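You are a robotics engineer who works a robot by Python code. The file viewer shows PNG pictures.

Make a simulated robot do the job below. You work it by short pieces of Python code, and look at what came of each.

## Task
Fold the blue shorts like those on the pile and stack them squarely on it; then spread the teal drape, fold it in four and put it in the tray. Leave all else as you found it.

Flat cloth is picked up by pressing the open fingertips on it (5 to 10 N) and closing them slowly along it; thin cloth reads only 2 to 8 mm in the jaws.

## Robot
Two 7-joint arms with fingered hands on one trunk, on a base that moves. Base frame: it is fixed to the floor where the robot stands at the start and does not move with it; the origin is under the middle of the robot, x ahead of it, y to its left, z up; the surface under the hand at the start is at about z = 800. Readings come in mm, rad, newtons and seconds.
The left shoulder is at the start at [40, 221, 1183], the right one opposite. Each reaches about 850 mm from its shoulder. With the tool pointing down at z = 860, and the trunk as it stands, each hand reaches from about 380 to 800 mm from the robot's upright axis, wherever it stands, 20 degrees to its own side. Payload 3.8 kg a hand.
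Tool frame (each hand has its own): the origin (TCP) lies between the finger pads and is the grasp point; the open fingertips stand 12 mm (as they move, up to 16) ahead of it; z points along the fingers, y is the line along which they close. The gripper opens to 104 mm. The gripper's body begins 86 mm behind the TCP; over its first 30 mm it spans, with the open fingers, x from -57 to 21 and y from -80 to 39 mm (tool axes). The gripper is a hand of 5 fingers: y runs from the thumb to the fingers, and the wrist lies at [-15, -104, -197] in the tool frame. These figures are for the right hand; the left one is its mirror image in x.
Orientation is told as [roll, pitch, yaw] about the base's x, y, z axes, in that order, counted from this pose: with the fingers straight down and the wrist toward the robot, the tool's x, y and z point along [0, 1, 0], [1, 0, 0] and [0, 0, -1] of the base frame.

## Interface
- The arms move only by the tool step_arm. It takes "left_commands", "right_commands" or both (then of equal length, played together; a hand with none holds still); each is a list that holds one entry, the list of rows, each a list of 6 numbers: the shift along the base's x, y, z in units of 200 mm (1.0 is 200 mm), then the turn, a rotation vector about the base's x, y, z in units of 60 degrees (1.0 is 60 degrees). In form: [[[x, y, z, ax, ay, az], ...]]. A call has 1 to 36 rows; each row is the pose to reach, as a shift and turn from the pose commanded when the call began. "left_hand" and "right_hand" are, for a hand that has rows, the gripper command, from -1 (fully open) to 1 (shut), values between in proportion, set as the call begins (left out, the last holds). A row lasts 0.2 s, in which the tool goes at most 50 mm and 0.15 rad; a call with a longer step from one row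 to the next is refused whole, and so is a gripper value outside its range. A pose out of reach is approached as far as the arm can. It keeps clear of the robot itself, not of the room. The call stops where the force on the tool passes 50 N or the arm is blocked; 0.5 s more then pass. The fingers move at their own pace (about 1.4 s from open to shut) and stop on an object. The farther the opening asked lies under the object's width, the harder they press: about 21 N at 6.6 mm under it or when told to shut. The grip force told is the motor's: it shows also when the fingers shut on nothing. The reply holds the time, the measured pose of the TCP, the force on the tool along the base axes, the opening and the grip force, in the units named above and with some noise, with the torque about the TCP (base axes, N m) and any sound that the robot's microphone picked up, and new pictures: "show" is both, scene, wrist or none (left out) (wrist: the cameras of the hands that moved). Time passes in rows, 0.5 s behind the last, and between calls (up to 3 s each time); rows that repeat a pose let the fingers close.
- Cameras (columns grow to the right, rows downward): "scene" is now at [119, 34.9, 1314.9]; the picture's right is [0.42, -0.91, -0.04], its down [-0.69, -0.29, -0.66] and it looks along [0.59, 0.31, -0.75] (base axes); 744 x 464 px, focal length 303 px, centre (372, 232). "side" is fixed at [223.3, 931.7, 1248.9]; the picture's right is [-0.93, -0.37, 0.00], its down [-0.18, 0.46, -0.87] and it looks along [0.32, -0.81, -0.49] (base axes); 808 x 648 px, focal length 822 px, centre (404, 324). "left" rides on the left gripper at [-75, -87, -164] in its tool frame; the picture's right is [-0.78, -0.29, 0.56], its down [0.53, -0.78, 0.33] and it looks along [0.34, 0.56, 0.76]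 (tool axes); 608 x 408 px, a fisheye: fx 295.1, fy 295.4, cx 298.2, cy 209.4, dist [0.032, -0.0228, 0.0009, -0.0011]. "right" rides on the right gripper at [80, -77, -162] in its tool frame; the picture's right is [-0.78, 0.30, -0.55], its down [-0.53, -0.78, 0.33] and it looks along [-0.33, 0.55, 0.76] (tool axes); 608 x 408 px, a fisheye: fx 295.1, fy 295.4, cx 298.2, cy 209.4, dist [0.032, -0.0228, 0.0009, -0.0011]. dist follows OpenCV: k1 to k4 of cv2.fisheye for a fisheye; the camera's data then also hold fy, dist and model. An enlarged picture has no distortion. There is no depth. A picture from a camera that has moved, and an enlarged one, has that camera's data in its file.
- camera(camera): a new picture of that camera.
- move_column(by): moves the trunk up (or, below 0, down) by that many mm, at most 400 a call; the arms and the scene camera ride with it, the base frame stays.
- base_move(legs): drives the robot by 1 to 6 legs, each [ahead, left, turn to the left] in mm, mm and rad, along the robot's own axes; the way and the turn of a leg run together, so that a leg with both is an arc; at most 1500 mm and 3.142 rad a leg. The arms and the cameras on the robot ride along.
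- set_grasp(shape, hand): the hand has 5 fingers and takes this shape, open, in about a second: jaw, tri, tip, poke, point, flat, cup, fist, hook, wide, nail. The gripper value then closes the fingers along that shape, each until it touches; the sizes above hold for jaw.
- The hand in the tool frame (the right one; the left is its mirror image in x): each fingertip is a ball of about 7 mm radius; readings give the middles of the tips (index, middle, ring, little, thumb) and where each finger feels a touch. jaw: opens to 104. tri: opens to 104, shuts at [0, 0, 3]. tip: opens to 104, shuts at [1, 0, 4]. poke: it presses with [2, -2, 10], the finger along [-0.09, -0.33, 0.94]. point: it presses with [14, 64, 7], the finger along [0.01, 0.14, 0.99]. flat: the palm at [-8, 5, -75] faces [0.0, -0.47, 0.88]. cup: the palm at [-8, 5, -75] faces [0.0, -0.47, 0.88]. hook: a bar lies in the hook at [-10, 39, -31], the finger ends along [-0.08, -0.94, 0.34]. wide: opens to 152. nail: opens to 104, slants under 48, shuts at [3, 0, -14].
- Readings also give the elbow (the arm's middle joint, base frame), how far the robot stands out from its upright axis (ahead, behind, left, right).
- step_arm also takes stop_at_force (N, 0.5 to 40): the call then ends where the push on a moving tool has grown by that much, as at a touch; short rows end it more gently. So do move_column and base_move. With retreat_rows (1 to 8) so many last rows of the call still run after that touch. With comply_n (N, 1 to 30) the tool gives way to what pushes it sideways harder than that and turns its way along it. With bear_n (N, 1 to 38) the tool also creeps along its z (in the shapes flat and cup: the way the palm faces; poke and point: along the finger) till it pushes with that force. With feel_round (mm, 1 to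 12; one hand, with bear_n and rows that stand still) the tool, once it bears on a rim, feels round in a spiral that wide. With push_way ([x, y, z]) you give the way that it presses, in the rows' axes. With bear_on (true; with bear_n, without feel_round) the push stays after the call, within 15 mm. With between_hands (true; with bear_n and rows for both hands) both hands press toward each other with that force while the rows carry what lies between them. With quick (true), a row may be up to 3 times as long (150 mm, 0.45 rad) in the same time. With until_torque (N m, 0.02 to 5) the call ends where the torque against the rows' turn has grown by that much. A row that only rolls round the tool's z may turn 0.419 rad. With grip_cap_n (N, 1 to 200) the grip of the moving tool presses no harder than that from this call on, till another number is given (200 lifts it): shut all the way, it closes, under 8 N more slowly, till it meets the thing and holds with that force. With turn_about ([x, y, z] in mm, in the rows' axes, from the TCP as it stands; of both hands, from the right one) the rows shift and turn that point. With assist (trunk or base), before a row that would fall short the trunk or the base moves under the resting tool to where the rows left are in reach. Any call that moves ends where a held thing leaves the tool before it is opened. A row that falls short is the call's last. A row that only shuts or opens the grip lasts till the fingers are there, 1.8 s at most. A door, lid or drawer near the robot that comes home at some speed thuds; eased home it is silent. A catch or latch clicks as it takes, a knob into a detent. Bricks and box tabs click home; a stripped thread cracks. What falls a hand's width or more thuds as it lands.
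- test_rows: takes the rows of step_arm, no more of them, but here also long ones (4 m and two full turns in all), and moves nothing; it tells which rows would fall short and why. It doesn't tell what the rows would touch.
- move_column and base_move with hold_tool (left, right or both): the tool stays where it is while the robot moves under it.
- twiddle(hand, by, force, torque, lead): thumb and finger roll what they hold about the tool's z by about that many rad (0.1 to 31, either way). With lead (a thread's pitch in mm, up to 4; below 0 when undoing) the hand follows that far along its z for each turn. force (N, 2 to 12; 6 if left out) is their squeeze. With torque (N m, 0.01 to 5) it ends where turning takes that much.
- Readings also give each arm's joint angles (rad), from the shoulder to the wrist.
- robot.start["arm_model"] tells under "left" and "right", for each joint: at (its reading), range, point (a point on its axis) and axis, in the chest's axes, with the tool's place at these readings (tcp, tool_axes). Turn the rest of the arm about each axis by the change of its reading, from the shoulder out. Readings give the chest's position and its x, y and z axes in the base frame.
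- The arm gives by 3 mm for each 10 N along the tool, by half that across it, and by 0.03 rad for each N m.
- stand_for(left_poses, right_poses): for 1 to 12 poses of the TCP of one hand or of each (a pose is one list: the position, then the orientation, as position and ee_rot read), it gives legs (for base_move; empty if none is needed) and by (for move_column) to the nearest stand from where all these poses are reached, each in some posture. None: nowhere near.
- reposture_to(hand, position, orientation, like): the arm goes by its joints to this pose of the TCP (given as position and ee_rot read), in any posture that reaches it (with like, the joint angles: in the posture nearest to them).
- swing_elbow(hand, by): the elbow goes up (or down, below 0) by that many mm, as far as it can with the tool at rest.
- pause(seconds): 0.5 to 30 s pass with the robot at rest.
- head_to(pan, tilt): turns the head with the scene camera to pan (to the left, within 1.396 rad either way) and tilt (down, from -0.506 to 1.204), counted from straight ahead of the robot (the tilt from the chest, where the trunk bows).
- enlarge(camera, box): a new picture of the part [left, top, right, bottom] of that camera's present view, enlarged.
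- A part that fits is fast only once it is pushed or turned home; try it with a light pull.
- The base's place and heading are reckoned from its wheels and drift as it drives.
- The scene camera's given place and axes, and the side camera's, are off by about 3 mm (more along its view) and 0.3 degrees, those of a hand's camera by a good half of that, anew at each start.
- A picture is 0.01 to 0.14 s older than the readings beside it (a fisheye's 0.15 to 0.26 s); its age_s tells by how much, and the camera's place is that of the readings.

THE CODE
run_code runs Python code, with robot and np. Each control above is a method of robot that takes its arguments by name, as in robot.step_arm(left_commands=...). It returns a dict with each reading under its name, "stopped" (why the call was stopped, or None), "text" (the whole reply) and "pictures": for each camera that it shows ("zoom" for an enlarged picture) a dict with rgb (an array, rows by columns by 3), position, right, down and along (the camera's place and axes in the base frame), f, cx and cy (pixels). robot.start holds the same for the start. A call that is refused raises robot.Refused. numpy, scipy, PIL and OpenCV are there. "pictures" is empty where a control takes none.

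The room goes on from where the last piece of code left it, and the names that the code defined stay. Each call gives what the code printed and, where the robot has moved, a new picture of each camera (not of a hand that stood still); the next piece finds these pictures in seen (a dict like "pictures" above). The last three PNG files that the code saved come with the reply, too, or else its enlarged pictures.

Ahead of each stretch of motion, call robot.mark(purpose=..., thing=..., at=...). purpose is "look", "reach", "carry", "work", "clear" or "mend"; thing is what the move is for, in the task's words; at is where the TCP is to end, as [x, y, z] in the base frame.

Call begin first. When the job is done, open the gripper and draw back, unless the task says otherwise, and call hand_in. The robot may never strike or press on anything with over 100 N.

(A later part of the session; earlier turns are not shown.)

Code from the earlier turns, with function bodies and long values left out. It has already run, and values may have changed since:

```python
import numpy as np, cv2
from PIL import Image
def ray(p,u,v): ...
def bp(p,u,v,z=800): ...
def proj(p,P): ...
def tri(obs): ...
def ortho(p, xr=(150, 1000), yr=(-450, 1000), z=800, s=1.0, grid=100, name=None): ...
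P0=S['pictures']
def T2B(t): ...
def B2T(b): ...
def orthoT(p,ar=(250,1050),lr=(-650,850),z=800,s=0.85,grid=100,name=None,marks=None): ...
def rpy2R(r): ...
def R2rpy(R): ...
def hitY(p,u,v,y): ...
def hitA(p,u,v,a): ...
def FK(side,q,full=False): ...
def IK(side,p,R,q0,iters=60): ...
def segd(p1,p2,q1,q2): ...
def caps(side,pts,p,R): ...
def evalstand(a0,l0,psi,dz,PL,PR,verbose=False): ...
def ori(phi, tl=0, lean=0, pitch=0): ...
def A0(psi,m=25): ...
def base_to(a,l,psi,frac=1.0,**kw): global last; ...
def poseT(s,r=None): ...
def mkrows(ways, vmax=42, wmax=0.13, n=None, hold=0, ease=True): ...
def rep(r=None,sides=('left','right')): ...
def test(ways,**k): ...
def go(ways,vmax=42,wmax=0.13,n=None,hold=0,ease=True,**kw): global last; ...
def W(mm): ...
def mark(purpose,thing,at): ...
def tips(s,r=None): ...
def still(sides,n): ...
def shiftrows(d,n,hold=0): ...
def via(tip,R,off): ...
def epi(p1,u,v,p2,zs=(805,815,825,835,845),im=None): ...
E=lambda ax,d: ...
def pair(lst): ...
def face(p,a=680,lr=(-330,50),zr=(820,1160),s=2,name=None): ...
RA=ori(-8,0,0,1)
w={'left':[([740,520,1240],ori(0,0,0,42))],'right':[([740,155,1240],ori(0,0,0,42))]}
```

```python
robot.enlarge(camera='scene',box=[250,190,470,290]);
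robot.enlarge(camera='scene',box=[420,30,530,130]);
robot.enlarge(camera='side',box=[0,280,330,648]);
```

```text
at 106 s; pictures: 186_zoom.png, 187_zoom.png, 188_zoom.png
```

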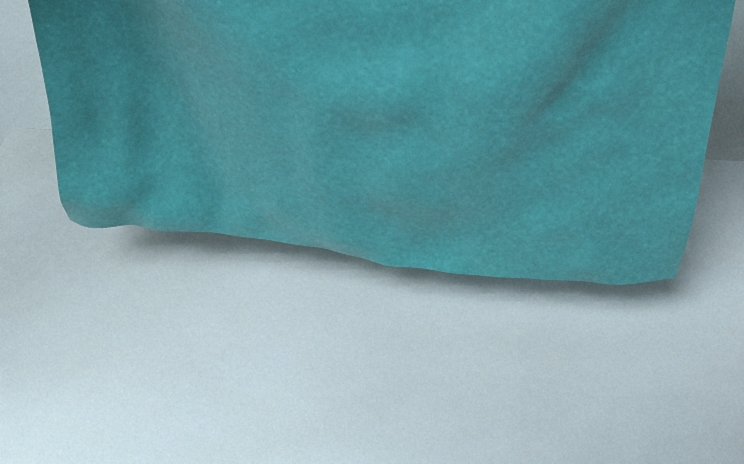

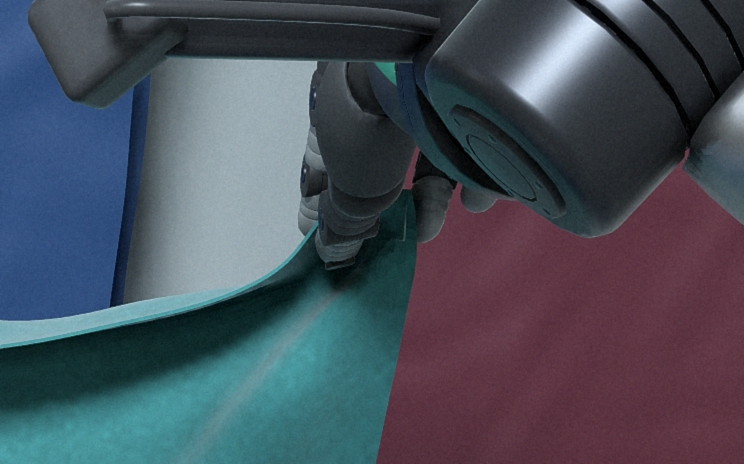

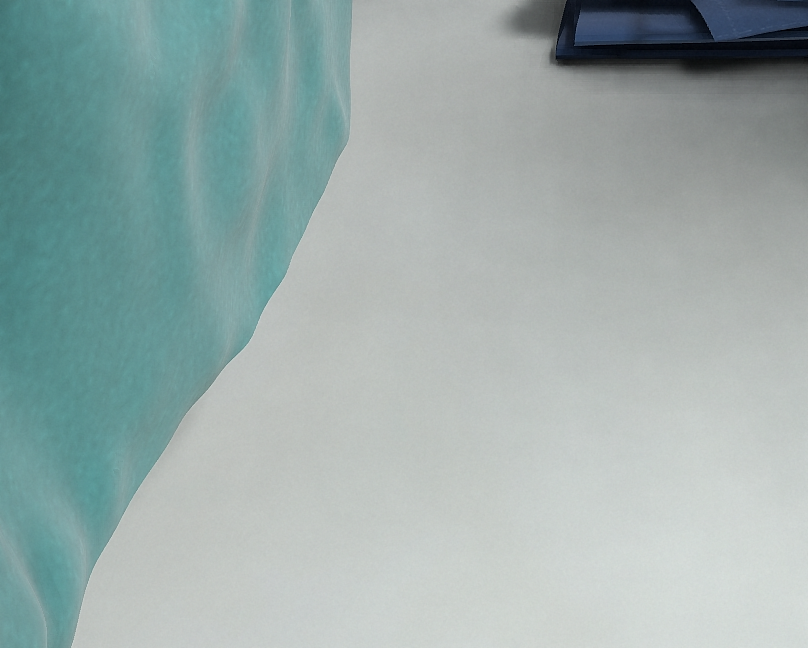

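```python
def two(lst,cl=340,sep=374):
    w={'left':[],'right':[]}
    for a,z,p in lst:
        w['left'].append(([a,cl+sep/2,z],ori(0,0,0,p)));w['right'].append(([a,cl-sep/2,z],ori(0,0,0,p)))
    return w
w=two([(815,1232,42),(852,1200,42),(820,1150,42),(720,1055,42),(600,945,40),(510,865,38),(452,826,35)])
if test(w,vmax=26):
    mark('work','teal drape',w['left'][-1][0])
    go(w,vmax=26)
    Sc=robot.camera(camera='scene')['pictures']['scene']
    orthoT(Sc,ar=(330,990),lr=(0,720),z=803,s=1.2,grid=50,name='o.png')
```

```text
30 rows: ['every row is in reach']
t 112.8 stopped None
  left [451.1 526.5 826.6] z [ 0.57 -0.   -0.82] y [0.82 0.   0.57] F [ 0.2 -0.4  1.5] w 0.2 g 20.8 q [ 0.68  1.53 -1.63  2.32 -0.91 -1.02  2.16] elb [ 128.  753. 1149.]
  right [451.4 153.1 826.3] z [ 0.57  0.   -0.82] y [0.82 0.   0.57] F [-1.1 -0.3  2.9] w 0.0 g 20.8 q [ 0.46  0.85 -1.42  2.28 -0.8  -1.39  1.61] elb [ 189. -181.  985.]
   ["left joints allow a turn about the tool's z of: [1.047, -2.094]", "right joints allow a turn about the tool's z of: [1.92, -5.585]"]
at 113 s; pictures: scene, right, left, side, o.png
```

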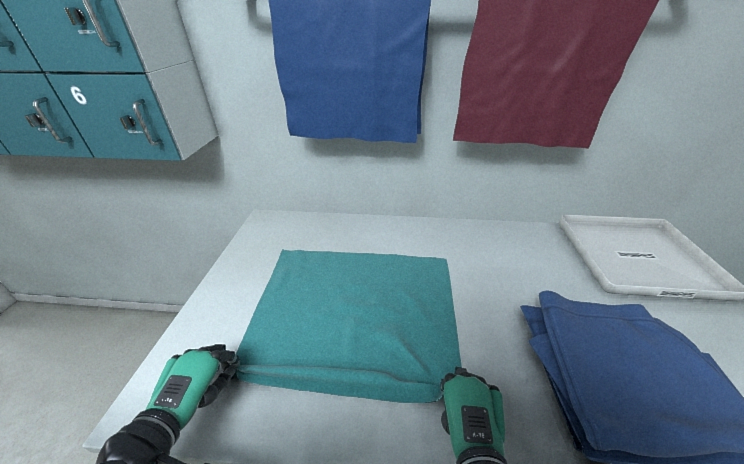

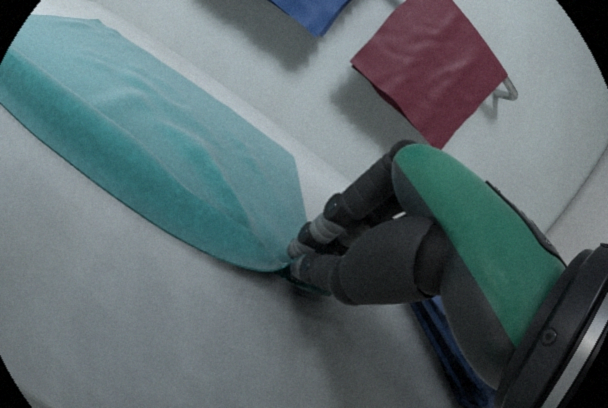

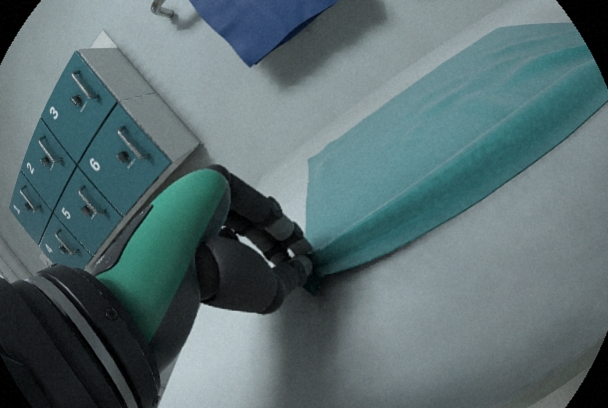

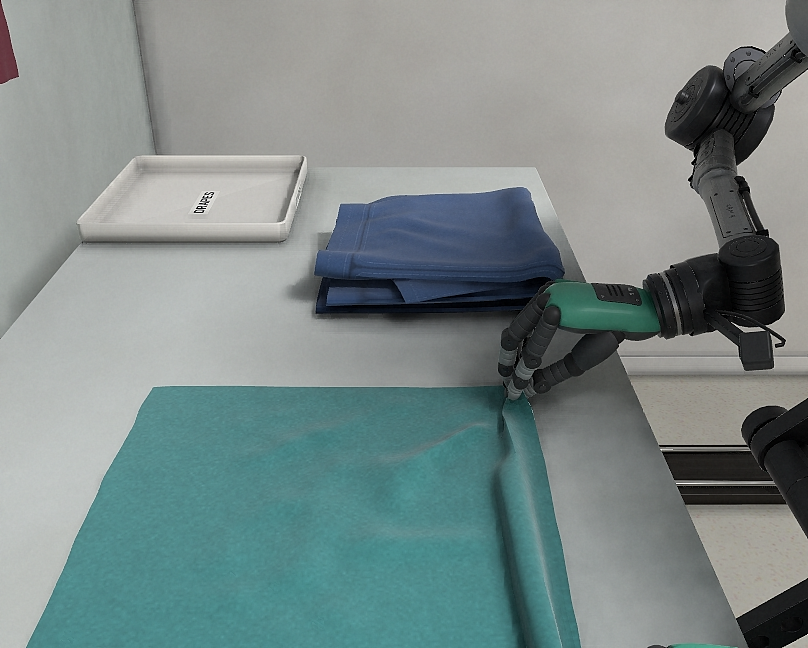

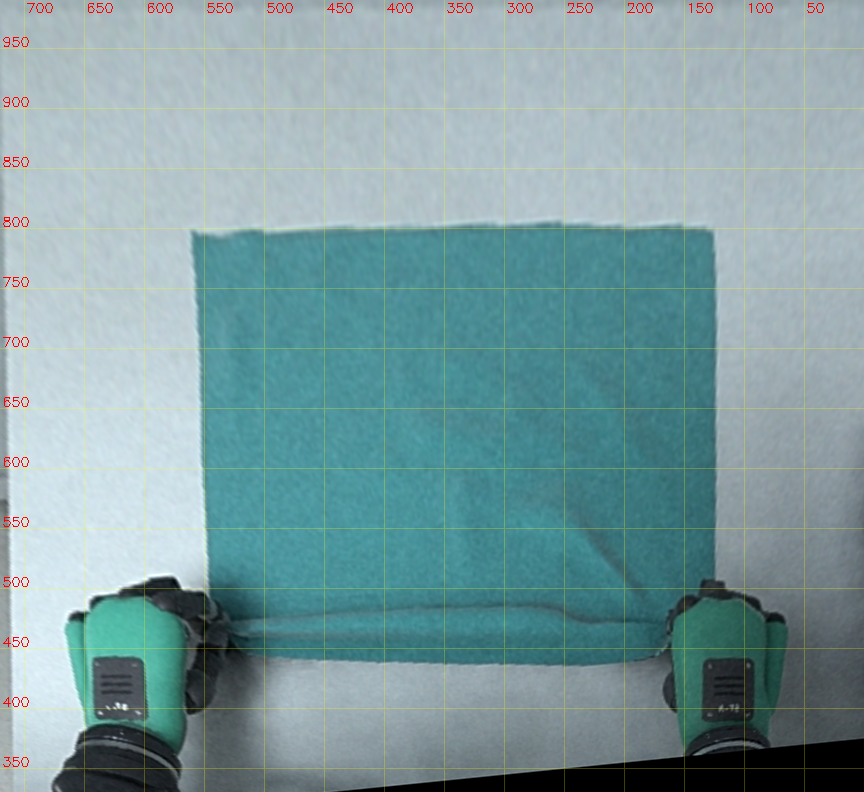

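```python
mark('clear','teal drape',[430,530,890])
go(two([(447,838,35)]),n=3,ease=False,left_hand=W(50),right_hand=W(50))
go(two([(425,843,33),(415,885,25)],sep=380),vmax=20)
Sc=robot.camera(camera='scene')['pictures']['scene']
orthoT(Sc,ar=(330,900),lr=(50,650),z=803,s=1.4,grid=50,name='o.png');
```

```text
t 113.9 stopped None
  left [447.8 527.4 837.5] z [ 0.57 -0.   -0.82] y [0.82 0.   0.57] F [ 0.3 -0.1  1.2] w 49.8 g 0.0 q [ 0.68  1.57 -1.62  2.36 -0.9  -1.02  2.15] elb [ 122.  754. 1158.]
  right [447.  153.  837.7] z [ 0.57 -0.   -0.82] y [ 0.82 -0.    0.57] F [-1.  -1.2  1.1] w 48.5 g 0.0 q [ 0.45  0.86 -1.41  2.32 -0.79 -1.42  1.58] elb [ 188. -181.  985.]
   ["left joints allow a turn about the tool's z of: [1.047, -2.094]", "right joints allow a turn about the tool's z of: [1.745, -5.585]"]
t 114.9 stopped None
  left [418.3 529.7 859.2] z [ 0.49  0.01 -0.87] y [0.87 0.   0.49] F [ 0.1 -0.   1. ] w 50.2 g 0.1 q [ 0.68  1.72 -1.6   2.51 -0.78 -0.95  2.08] elb [  98.  755. 1196.]
  right [416.4 149.8 869.6] z [ 0.46  0.   -0.89] y [0.89 0.01 0.46] F [-1.  -0.8  0.9] w 49.5 g 0.0 q [ 0.44  0.9  -1.35  2.51 -0.61 -1.52  1.44] elb [ 185. -192.  994.]
   ['left hand out of reach, approached as far as the arm can: row 3 (row 3: joint 4 at its end (1 is at the shoulder); short by 12.0 mm and 0.035 rad)', "left joints allow a turn about the tool's z of: [0.873, 0.0]", "right joints allow a turn about the tool's z of: [1.396, 0.0]"]
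at 115 s; pictures: scene, right, left, side, o.png
```

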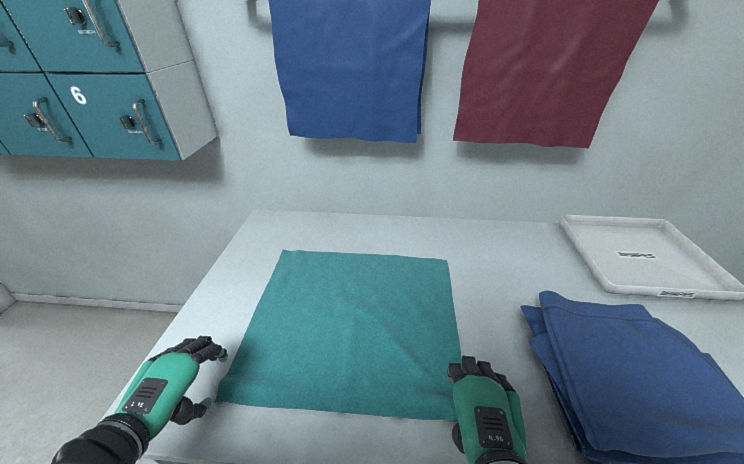

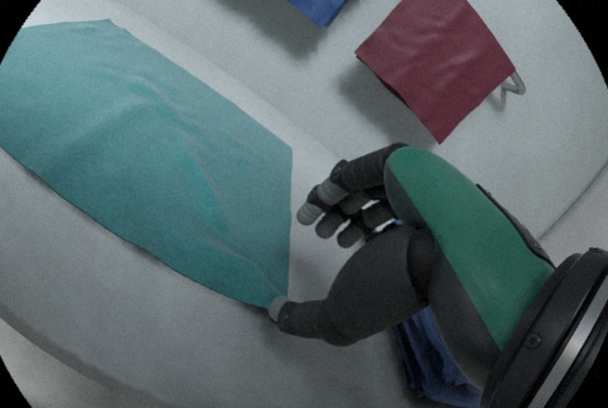

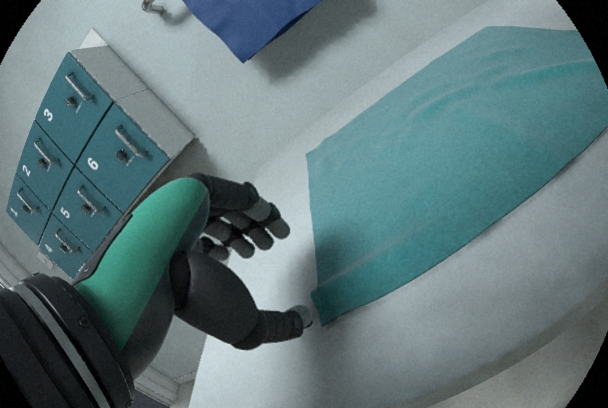

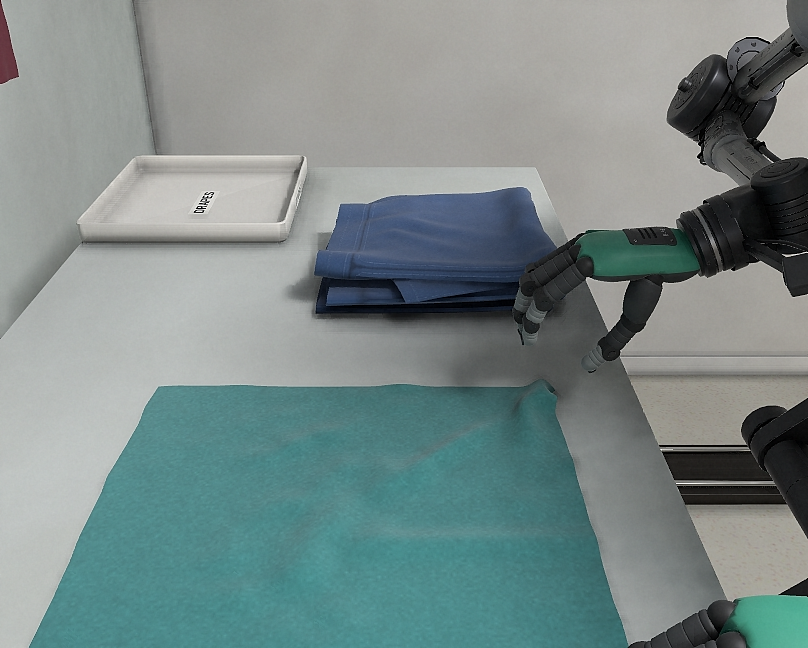

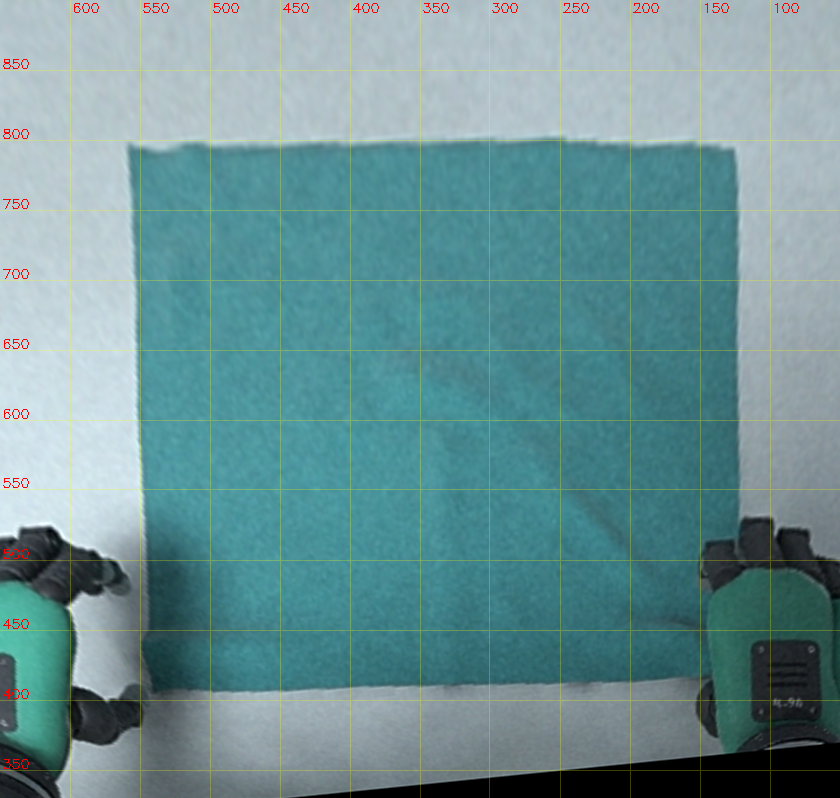

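```python
robot.enlarge(camera='side',box=[80,360,280,520]);
robot.enlarge(camera='side',box=[470,340,620,460]);
robot.enlarge(camera='left',box=[280,10,560,200]);
```

```text
at 115 s; pictures: 197_zoom.png, 198_zoom.png, 199_zoom.png
```

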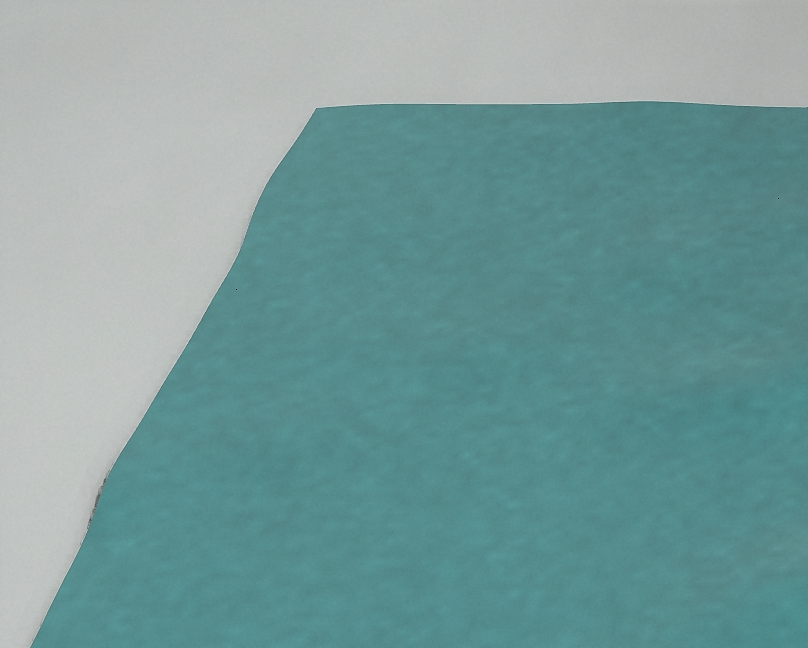

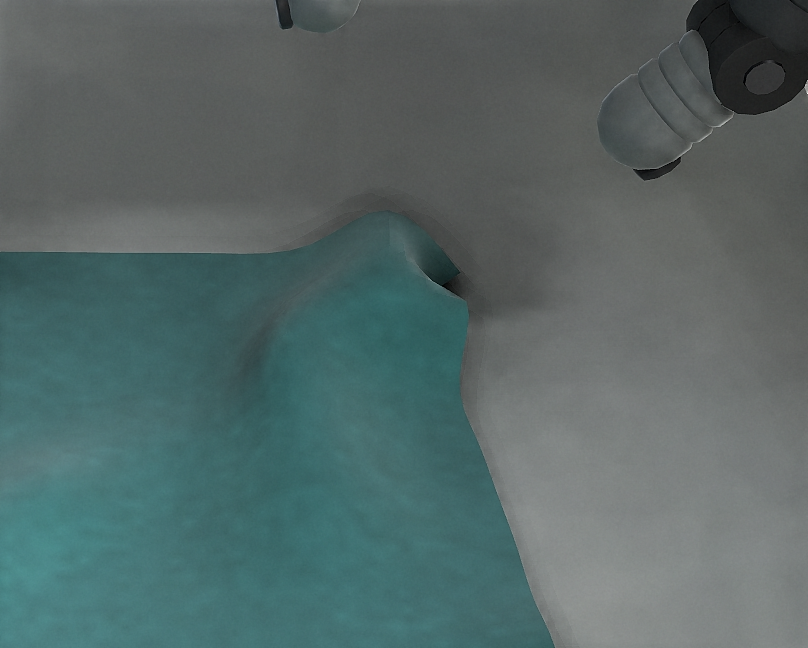

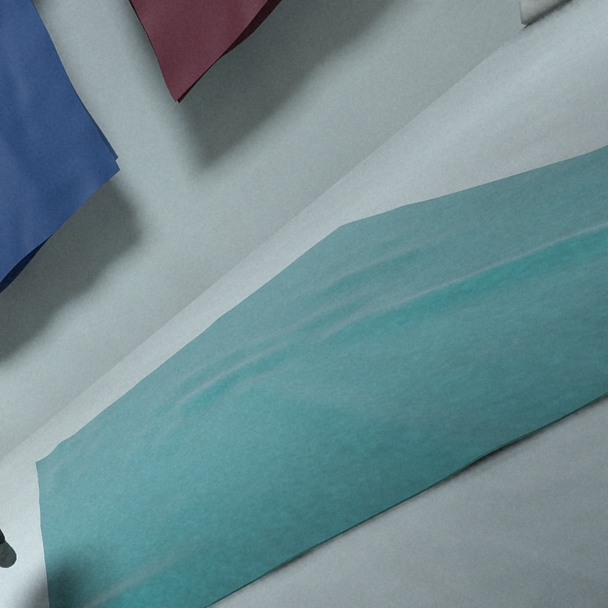

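```python
Tc=robot.enlarge(camera='scene',box=[540,190,744,320])['pictures']['zoom']
Ts=robot.enlarge(camera='side',box=[60,135,330,260])['pictures']['zoom']
Tp=P0['scene']
ims=[orthoT(p,ar=(660,1030),lr=(-600,-180),z=842,s=1.0,grid=50) for p in (Tc,Ts,P0['right'])]
Image.fromarray(np.hstack(ims)).save('o.png');Image.fromarray(Tc['rgb']).save('tc.png')
# base outline in the start frame, from the left hand camera's first picture
Image.fromarray(np.hstack([ortho(P0['left'],xr=(-100,450),yr=(-350,400),z=zz,s=0.8,grid=50) for zz in (100,200)])).save('b.png')
```

```text
at 115 s; pictures: o.png, tc.png, b.png
```

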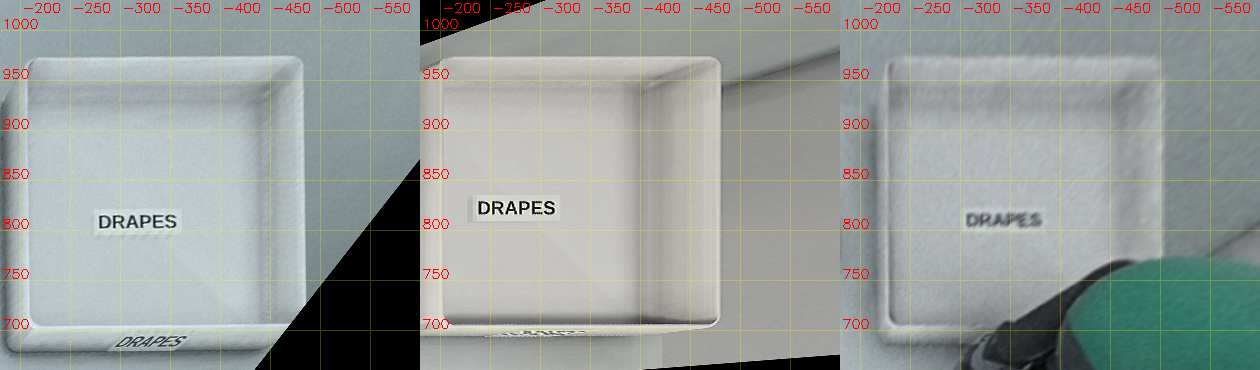

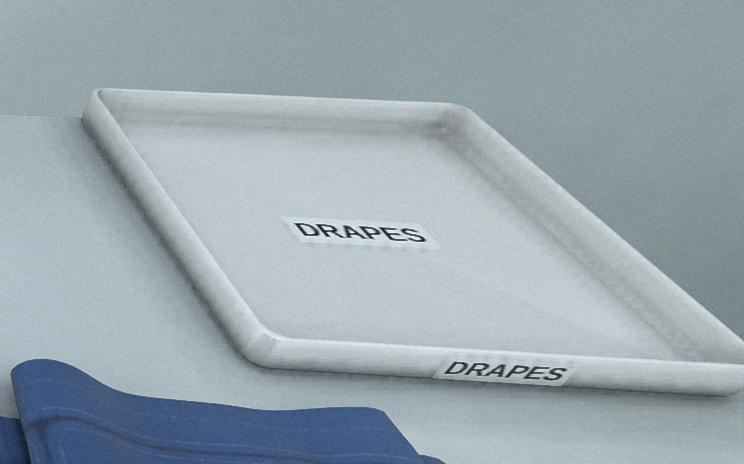

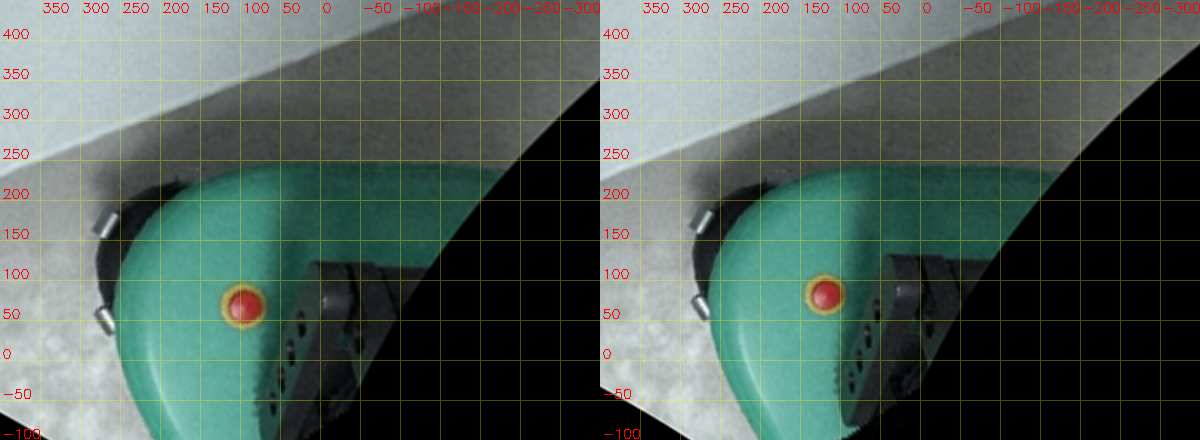

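```python
def pairposes(c,yaw,pitch,sep,toe=0,lean=0):
    Rp=E('z',yaw)@E('y',-pitch);c=np.array(c,float)
    return (c+Rp@[0,sep/2,0],Rp@ori(-toe,0,-lean)),(c+Rp@[0,-sep/2,0],Rp@ori(toe,0,lean))
def ev(stand,lst,sep,toe=0,lean=0,dz=0,v=False):
    PL,PR=zip(*[pairposes(c,y,p,sep,toe,lean) for c,y,p in lst]);return np.round(evalstand(*stand,dz,PL,PR,v))
for th in (35,45):
  for c1 in ((560,340),(580,360),(580,320)):
    d=np.array([np.cos(np.radians(th)),np.sin(np.radians(th))]);c1=np.array(c1,float);c0=c1+175*d;cs=c1+70*d
    print(th,c1,'fold1',ev((72,240,0),[([603,337,815],0,0),([*c0,1000],th,35),([*c1,828],th,30)],376),
      'pinch2',ev((72,240,0),[([*cs,860],th-90,0),([*cs,815],th-90,0),([*(cs+[0,-60]),1030],th-75,15)],152,10,12))
for st in ((125,-170,-10),(125,-170,-15),(120,-200,-15),(80,-330,0),(110,-250,-20)):
  for dz in (0,-80):
    print(st,dz,ev(st,[([935,-366,1000],0,50),([860,-366,920],0,45),([775,-366,845],0,30)],152,10,12,dz))
```

```text
35 [560. 340.] fold1 [  0. 152. 569.] pinch2 [  0.  27. 607.]
35 [580. 360.] fold1 [  0. 152. 593.] pinch2 [113.  27. 623.]
35 [580. 320.] fold1 [  0. 152. 584.] pinch2 [118.  27. 623.]
45 [560. 340.] fold1 [  0. 152. 603.] pinch2 [  0.  27. 575.]
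45 [580. 360.] fold1 [  5. 152. 623.] pinch2 [  0.  27. 597.]
45 [580. 320.] fold1 [  0. 152. 617.] pinch2 [  0.  27. 590.]
(125, -170, -10) 0 [  9.  27. 623.]
(125, -170, -10) -80 [  0.  27. 618.]
(125, -170, -15) 0 [ 46.  27. 622.]
(125, -170, -15) -80 [115.  27. 622.]
(120, -200, -15) 0 [ 85.  27. 622.]
(120, -200, -15) -80 [117.  27. 622.]
(80, -330, 0) 0 [ 96.  27. 623.]
(80, -330, 0) -80 [  0.  27. 622.]
(110, -250, -20) 0 [ 71.  27. 622.]
(110, -250, -20) -80 [ 90.  27. 622.]
at 115 s; pictures: none, as the robot has not moved
```

```python
R1=ori(1,0,0,1)
w={'left':[([480,528,885],ori(0,0,0,18)),([590,524,865],R1),([604,524,826],R1)],'right':[([480,150,890],ori(0,0,0,18)),([593,150,865],R1),([607,150,826],R1)]}
if test(w):
    mark('reach','teal drape',[604,524,826])
    go(w,left_hand=W(60),right_hand=W(60))
    cl=robot.camera(camera='left')['pictures']['left'];cr=robot.camera(camera='right')['pictures']['right']
    a=orthoT(cl,ar=(360,860),lr=(220,620),z=802,s=1.5,grid=50,marks=tips('left'));b=orthoT(cr,ar=(360,860),lr=(60,460),z=802,s=1.5,grid=50,marks=tips('right'))
    Image.fromarray(np.hstack([a,b])).save('h.png')
```

```text
7 rows: ['left hand would fall short: row 1 (row 1: joint 4 at its end (1 is at the shoulder); short by 9.0 mm and 0.017 rad; another posture of the arm reaches the last pose; with assist the robot looks for a place from which the rows are in reach)']
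at 115 s; pictures: scene, side
```

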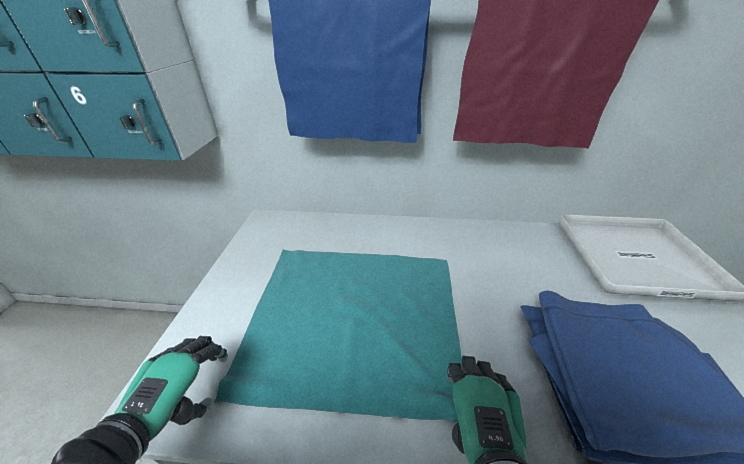

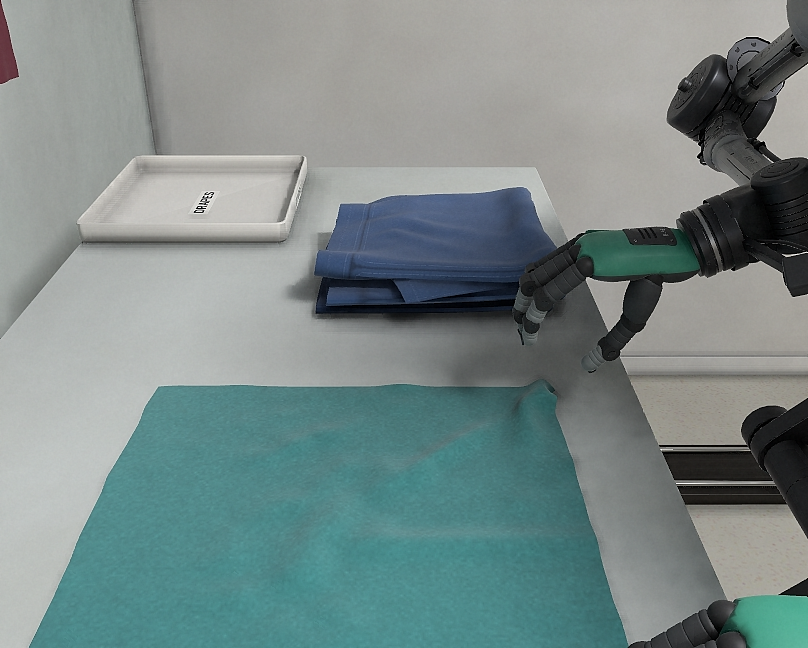

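```python
w={'left':[([480,528,857],ori(0,0,0,22)),([585,524,848],R1),([604,524,826],R1)],'right':[([480,150,866],ori(0,0,0,20)),([588,150,850],R1),([607,150,826],R1)]}
t=robot.test_rows(**mkrows(w))['text'];print(t)
import re,json
for l in t.split('\n'):
    if 'fingertips' in l: print(np.round(B2T(json.loads(l[l.index('[['):]))))
```

```text
every row is in reach
left fingertips at the last pose, as now bent (base frame): [[399.0, 717.0, 822.0], [392.0, 733.0, 822.0], [387.0, 749.0, 826.0], [382.0, 763.0, 838.0], [337.0, 698.0, 823.0]]
right fingertips at the last pose, as now bent (base frame): [[536.0, 382.0, 823.0], [542.0, 366.0, 823.0], [549.0, 350.0, 827.0], [557.0, 338.0, 839.0], [478.0, 351.0, 823.0]]
[[636. 519. 822.]
 [635. 536. 822.]
 [637. 553. 826.]
 [637. 568. 838.]
 [571. 524. 823.]]
[[639. 157. 823.]
 [639. 140. 823.]
 [640. 122. 827.]
 [643. 108. 839.]
 [574. 149. 823.]]
at 115 s; pictures: scene, side
```

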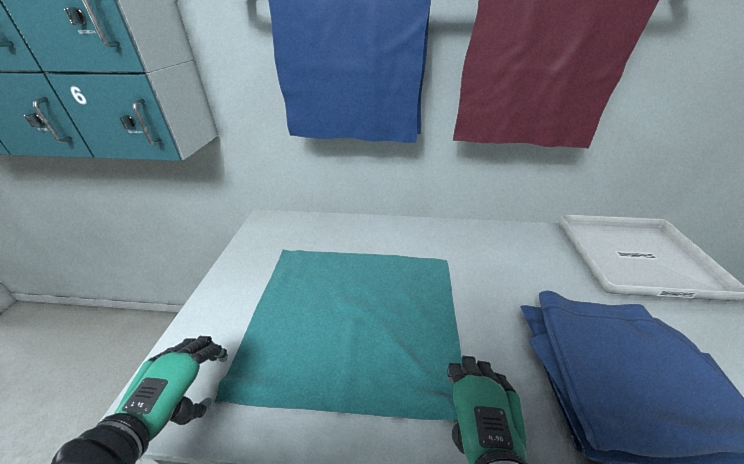

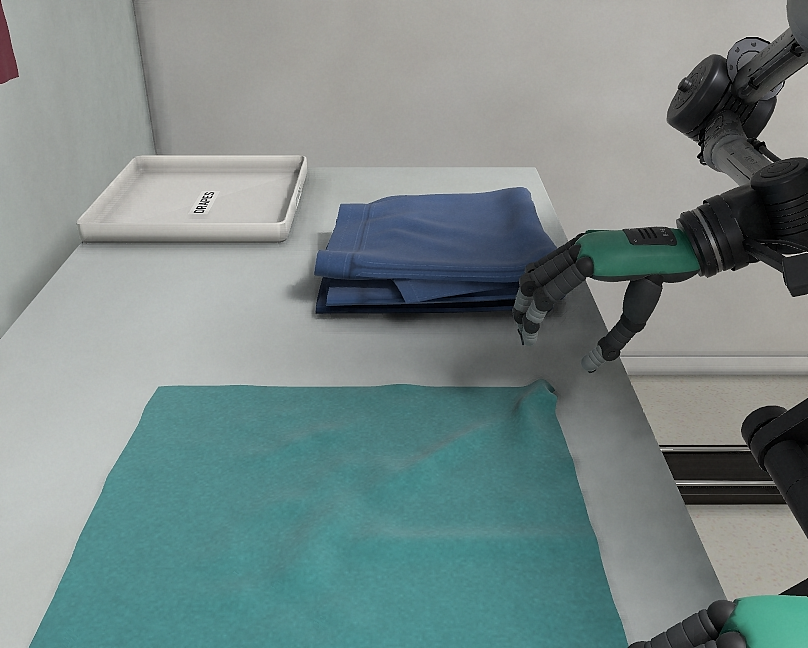

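```python
mark('reach','teal drape',[604,524,826])
go(w,left_hand=W(60),right_hand=W(60))
cl=robot.camera(camera='left')['pictures']['left'];cr=robot.camera(camera='right')['pictures']['right']
a=orthoT(cl,ar=(360,860),lr=(220,620),z=802,s=1.5,grid=50,marks=tips('left'));b=orthoT(cr,ar=(360,860),lr=(60,460),z=802,s=1.5,grid=50,marks=tips('right'))
Image.fromarray(np.hstack([a,b])).save('h.png')
```

```text
t 116.9 stopped None
  left [603.8 524.7 826. ] z [ 0.02 -0.   -1.  ] y [1.   0.01 0.02] F [0.  0.1 0.1] w 60.5 g 0.1 q [ 1.12  1.16 -1.39  1.83  0.72 -0.85  0.97] elb [ 234.  717. 1112.]
  right [606.7 150.7 826. ] z [ 0.02  0.   -1.  ] y [1.   0.01 0.02] F [ 0.1 -0.1  0.3] w 59.2 g 0.0 q [ 0.85  0.6  -1.05  1.79  0.37 -1.3   1.01] elb [ 295. -124. 1005.]
   ["left joints allow a turn about the tool's z of: [3.142, -2.618]", "right joints allow a turn about the tool's z of: [1.222, -2.618]"]
at 117 s; pictures: scene, right, left, side, h.png
```

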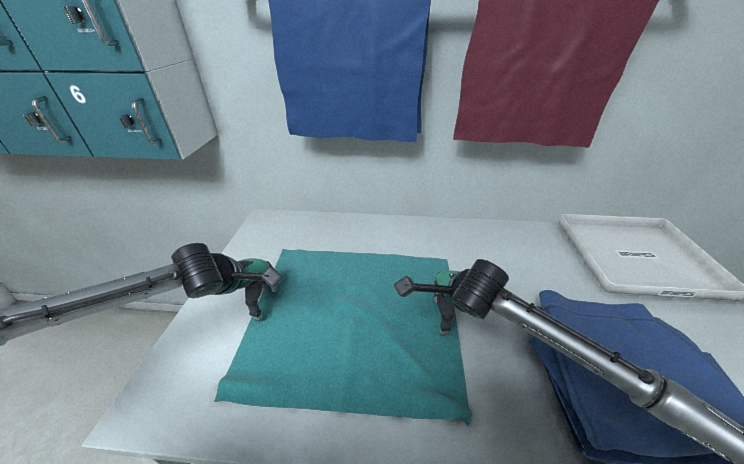

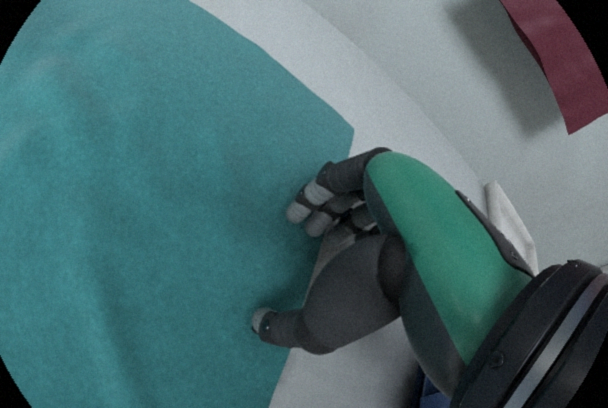

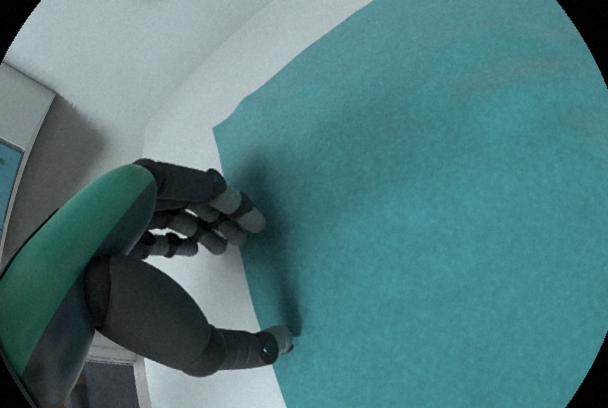

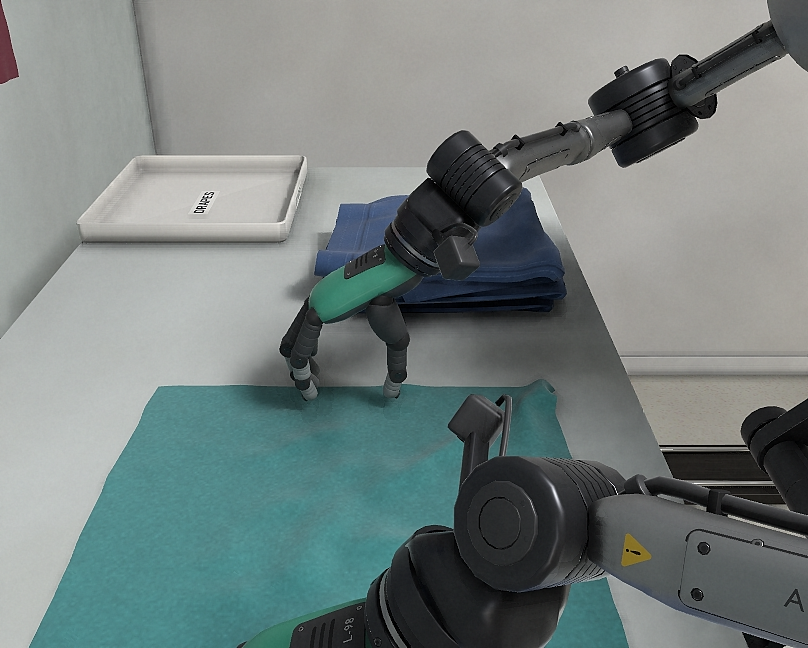

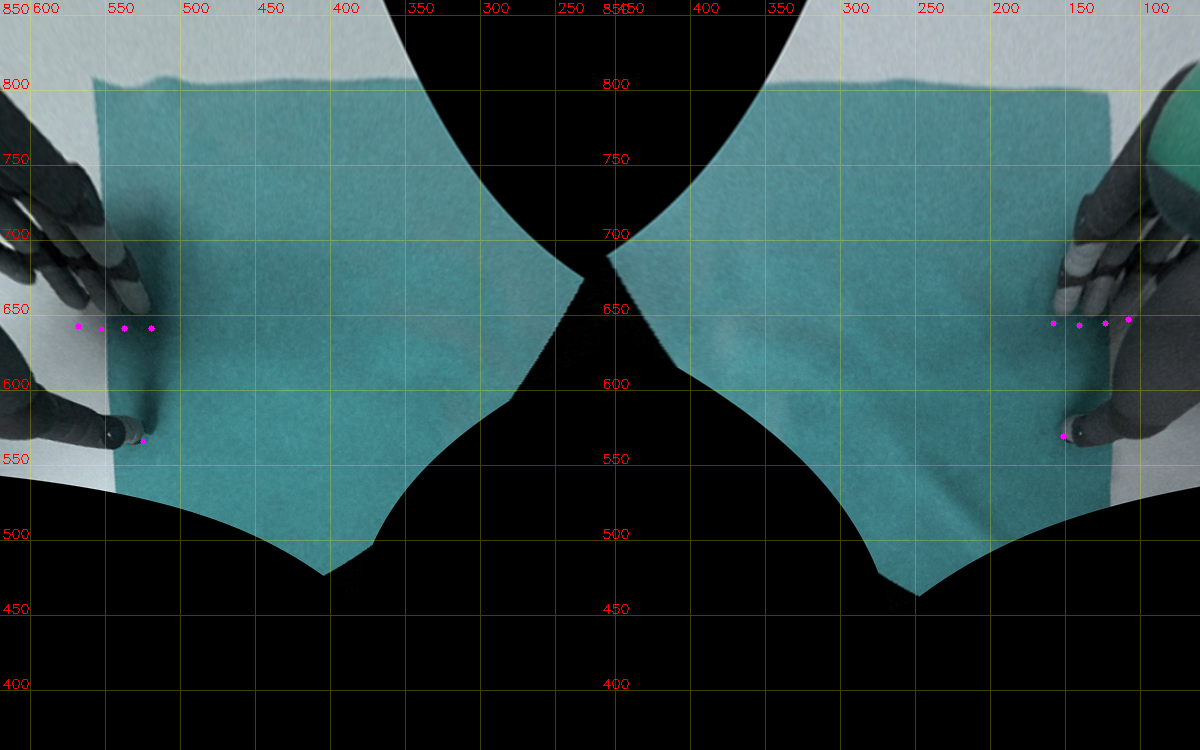

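```python
sd=seen['side']
def hitL(p,u,v,l):
    o,d=ray(p,u,v);o=B2T(o);d=B2T(d);return o+d*(l-o[1])/d[1]
print('side: far',B2T(bp(sd,153,398,802)),'near',B2T(bp(sd,558,415,802)),'index',hitL(sd,310,394,155),'thumb',hitL(sd,391,391,148))
Zc=robot.enlarge(camera='scene',box=[200,230,490,440])['pictures']['zoom']
im=Zc['rgb'].copy()
for s in('left','right'):
    u,v=proj(Zc,T2B(tips(s)[4]));cv2.circle(im,(int(u),int(v)),3,(255,0,255),-1)
Image.fromarray(im).save('z.png')
orthoT(Zc,ar=(370,850),lr=(70,610),z=802,s=1.5,grid=50,name='o.png');
```

```text
side: far [790.06305944 135.10827833 802.        ] near [408.33958784 163.43128443 802.        ] index [637.39788942 155.         819.98220887] thumb [562.79204972 148.         818.46814142]
at 117 s; pictures: z.png, o.png
```

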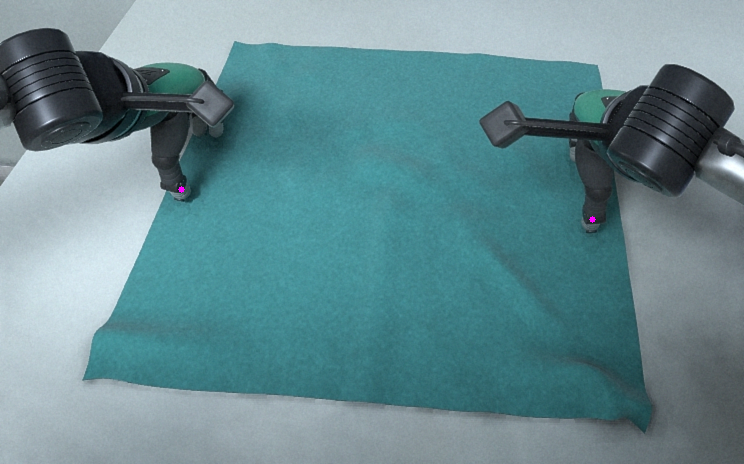

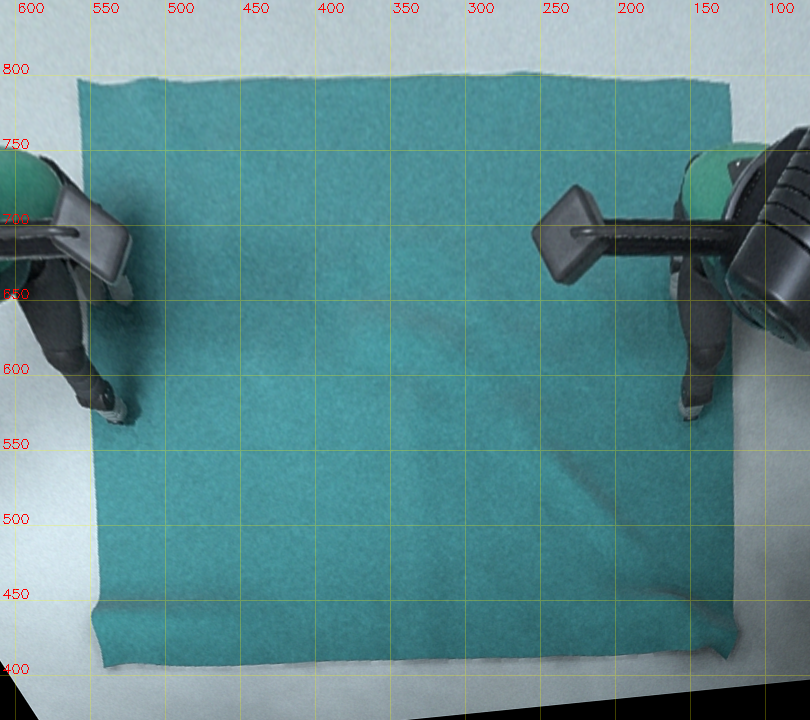

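```python
mark('work','teal drape',[602,524,813])
go({'left':[([602,524,816],R1)],'right':[([604,150,816],R1)]},n=2)
last=robot.step_arm(**still(('left','right'),4),bear_n=7);rep()
last=robot.step_arm(**still(('left','right'),2),left_hand=W(30),right_hand=W(30),bear_n=7);rep()
last=robot.step_arm(**still(('left','right'),3),left_hand=1,right_hand=1,bear_n=6);rep()
```

```text
t 117.8 stopped None
  left [602.3 523.6 816.1] z [ 0.01  0.   -1.  ] y [1.   0.02 0.01] F [0.1 0.4 0.1] w 60.5 g 0.1 q [ 1.11  1.14 -1.39  1.82  0.7  -0.86  0.99] elb [ 236.  715. 1108.]
  right [603.9 149.8 816.3] z [ 0.01  0.   -1.  ] y [1.   0.02 0.01] F [-0.4  0.1  0.8] w 59.2 g 0.1 q [ 0.83  0.6  -1.06  1.78  0.37 -1.28  1.  ] elb [ 293. -125. 1003.]
   ["left joints allow a turn about the tool's z of: [3.142, -2.618]", "right joints allow a turn about the tool's z of: [2.443, -2.618]"]
t 119.2 stopped None
  left [602.6 523.3 815.1] z [ 0.01  0.   -1.  ] y [1.   0.02 0.01] F [0.5 0.1 7.2] w 60.2 g 0.1 q [ 1.11  1.14 -1.39  1.81  0.69 -0.86  0.99] elb [ 237.  715. 1107.]
  right [604.5 149.6 815.3] z [ 0.01  0.   -1.  ] y [1.   0.02 0.01] F [0.1 0.3 6.3] w 58.8 g 0.0 q [ 0.83  0.6  -1.06  1.77  0.36 -1.27  1.01] elb [ 292. -124. 1002.]
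   ['left_mean force: [0.32, 0.45, 5.69]', 'right_mean force: [-0.21, 0.28, 5.66]', "left joints allow a turn about the tool's z of: [2.618, -2.618]", "right joints allow a turn about the tool's z of: [2.443, -2.618]"]
t 120.1 stopped None
  left [602.3 523.1 815.2] z [ 0.01  0.   -1.  ] y [1.   0.02 0.01] F [-1.7  0.3  8.5] w 35.0 g 14.3 q [ 1.11  1.14 -1.39  1.81  0.7  -0.86  0.99] elb [ 237.  715. 1107.]
  right [604.  149.3 813.3] z [ 0.01  0.   -1.  ] y [1.   0.02 0.01] F [ 0.5 -0.1  2.8] w 29.0 g 16.8 q [ 0.83  0.6  -1.06  1.77  0.37 -1.27  1.01] elb [ 292. -124. 1001.]
   ['left_mean force: [-0.85, -0.15, 7.54]', 'right_mean force: [-0.84, -0.3, 6.0]', "left joints allow a turn about the tool's z of: [3.142, -2.618]", "right joints allow a turn about the tool's z of: [2.443, -2.618]"]
t 121.9 stopped None
  left [602.7 523.6 814.9] z [ 0.02  0.   -1.  ] y [1.   0.02 0.02] F [0.1 1.4 7.3] w 9.5 g 21.1 q [ 1.1   1.14 -1.39  1.81  0.69 -0.85  1.  ] elb [ 236.  715. 1106.]
  right [603.8 150.5 815.4] z [ 0.02  0.   -1.  ] y [1.   0.02 0.02] F [0.2 0.8 7.2] w 8.0 g 21.1 q [ 0.83  0.6  -1.06  1.78  0.36 -1.27  1.01] elb [ 292. -124. 1002.]
   ['left_mean force: [-0.25, 0.65, 7.48]', 'right_mean force: [-0.28, 0.33, 7.12]', "left joints allow a turn about the tool's z of: [2.793, -2.618]", "right joints allow a turn about the tool's z of: [2.443, -2.618]"]
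at 122 s; pictures: scene, right, left, side
```

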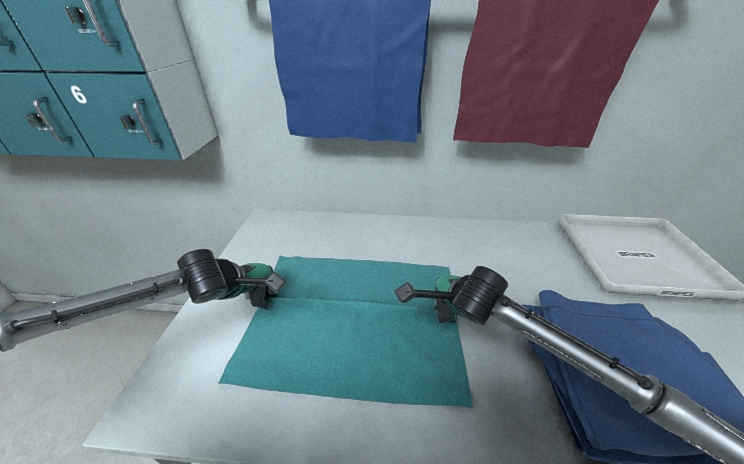

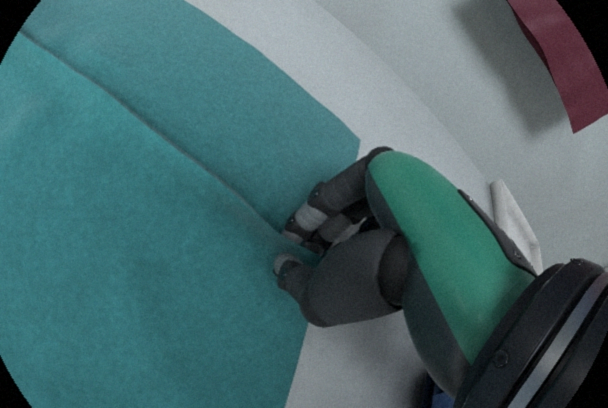

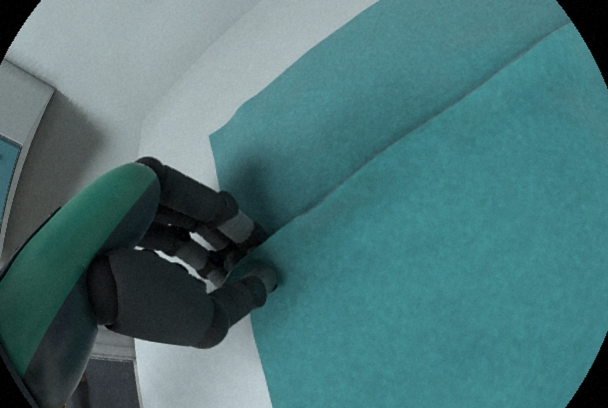

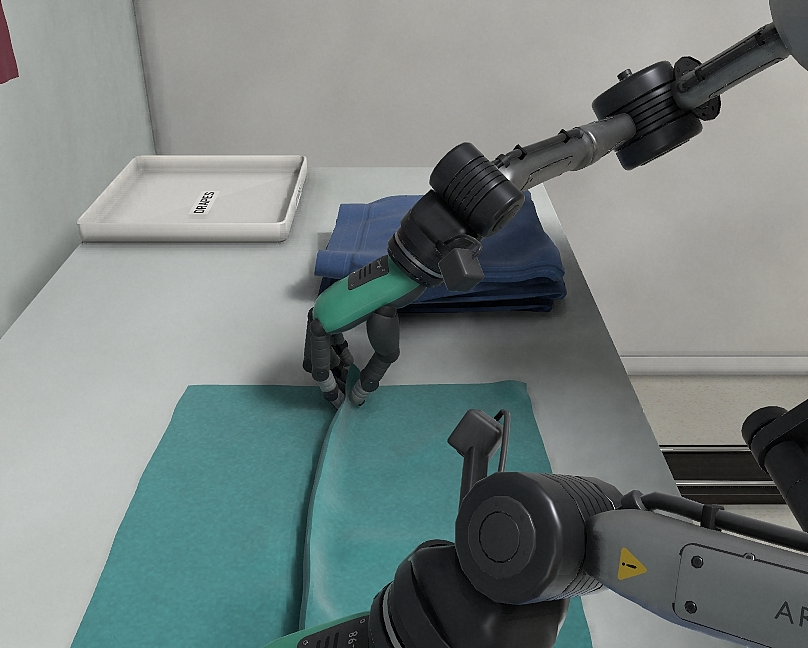

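```python
def pw(lst,sep,toe=0,lean=0):
    w={'left':[],'right':[]}
    for c,y,p in lst:
        a,b=pairposes(c,y,p,sep,toe,lean);w['left'].append(a);w['right'].append(b)
    return w
up=[([604,338,900],0,3),([622,365,995],10,14),([684,464,998],45,35)]
dn=[([676,456,968],45,35),([625,405,902],45,34),([562,342,826],45,30)]
SEP=374.5
ok=test(pw(up,SEP),vmax=30)
try: test(pw(up+dn,SEP),vmax=42)
except Exception as e: print(e)
```

```text
17 rows: ['every row is in reach']
20 rows: ['every row is in reach']
at 122 s; pictures: scene, side
```

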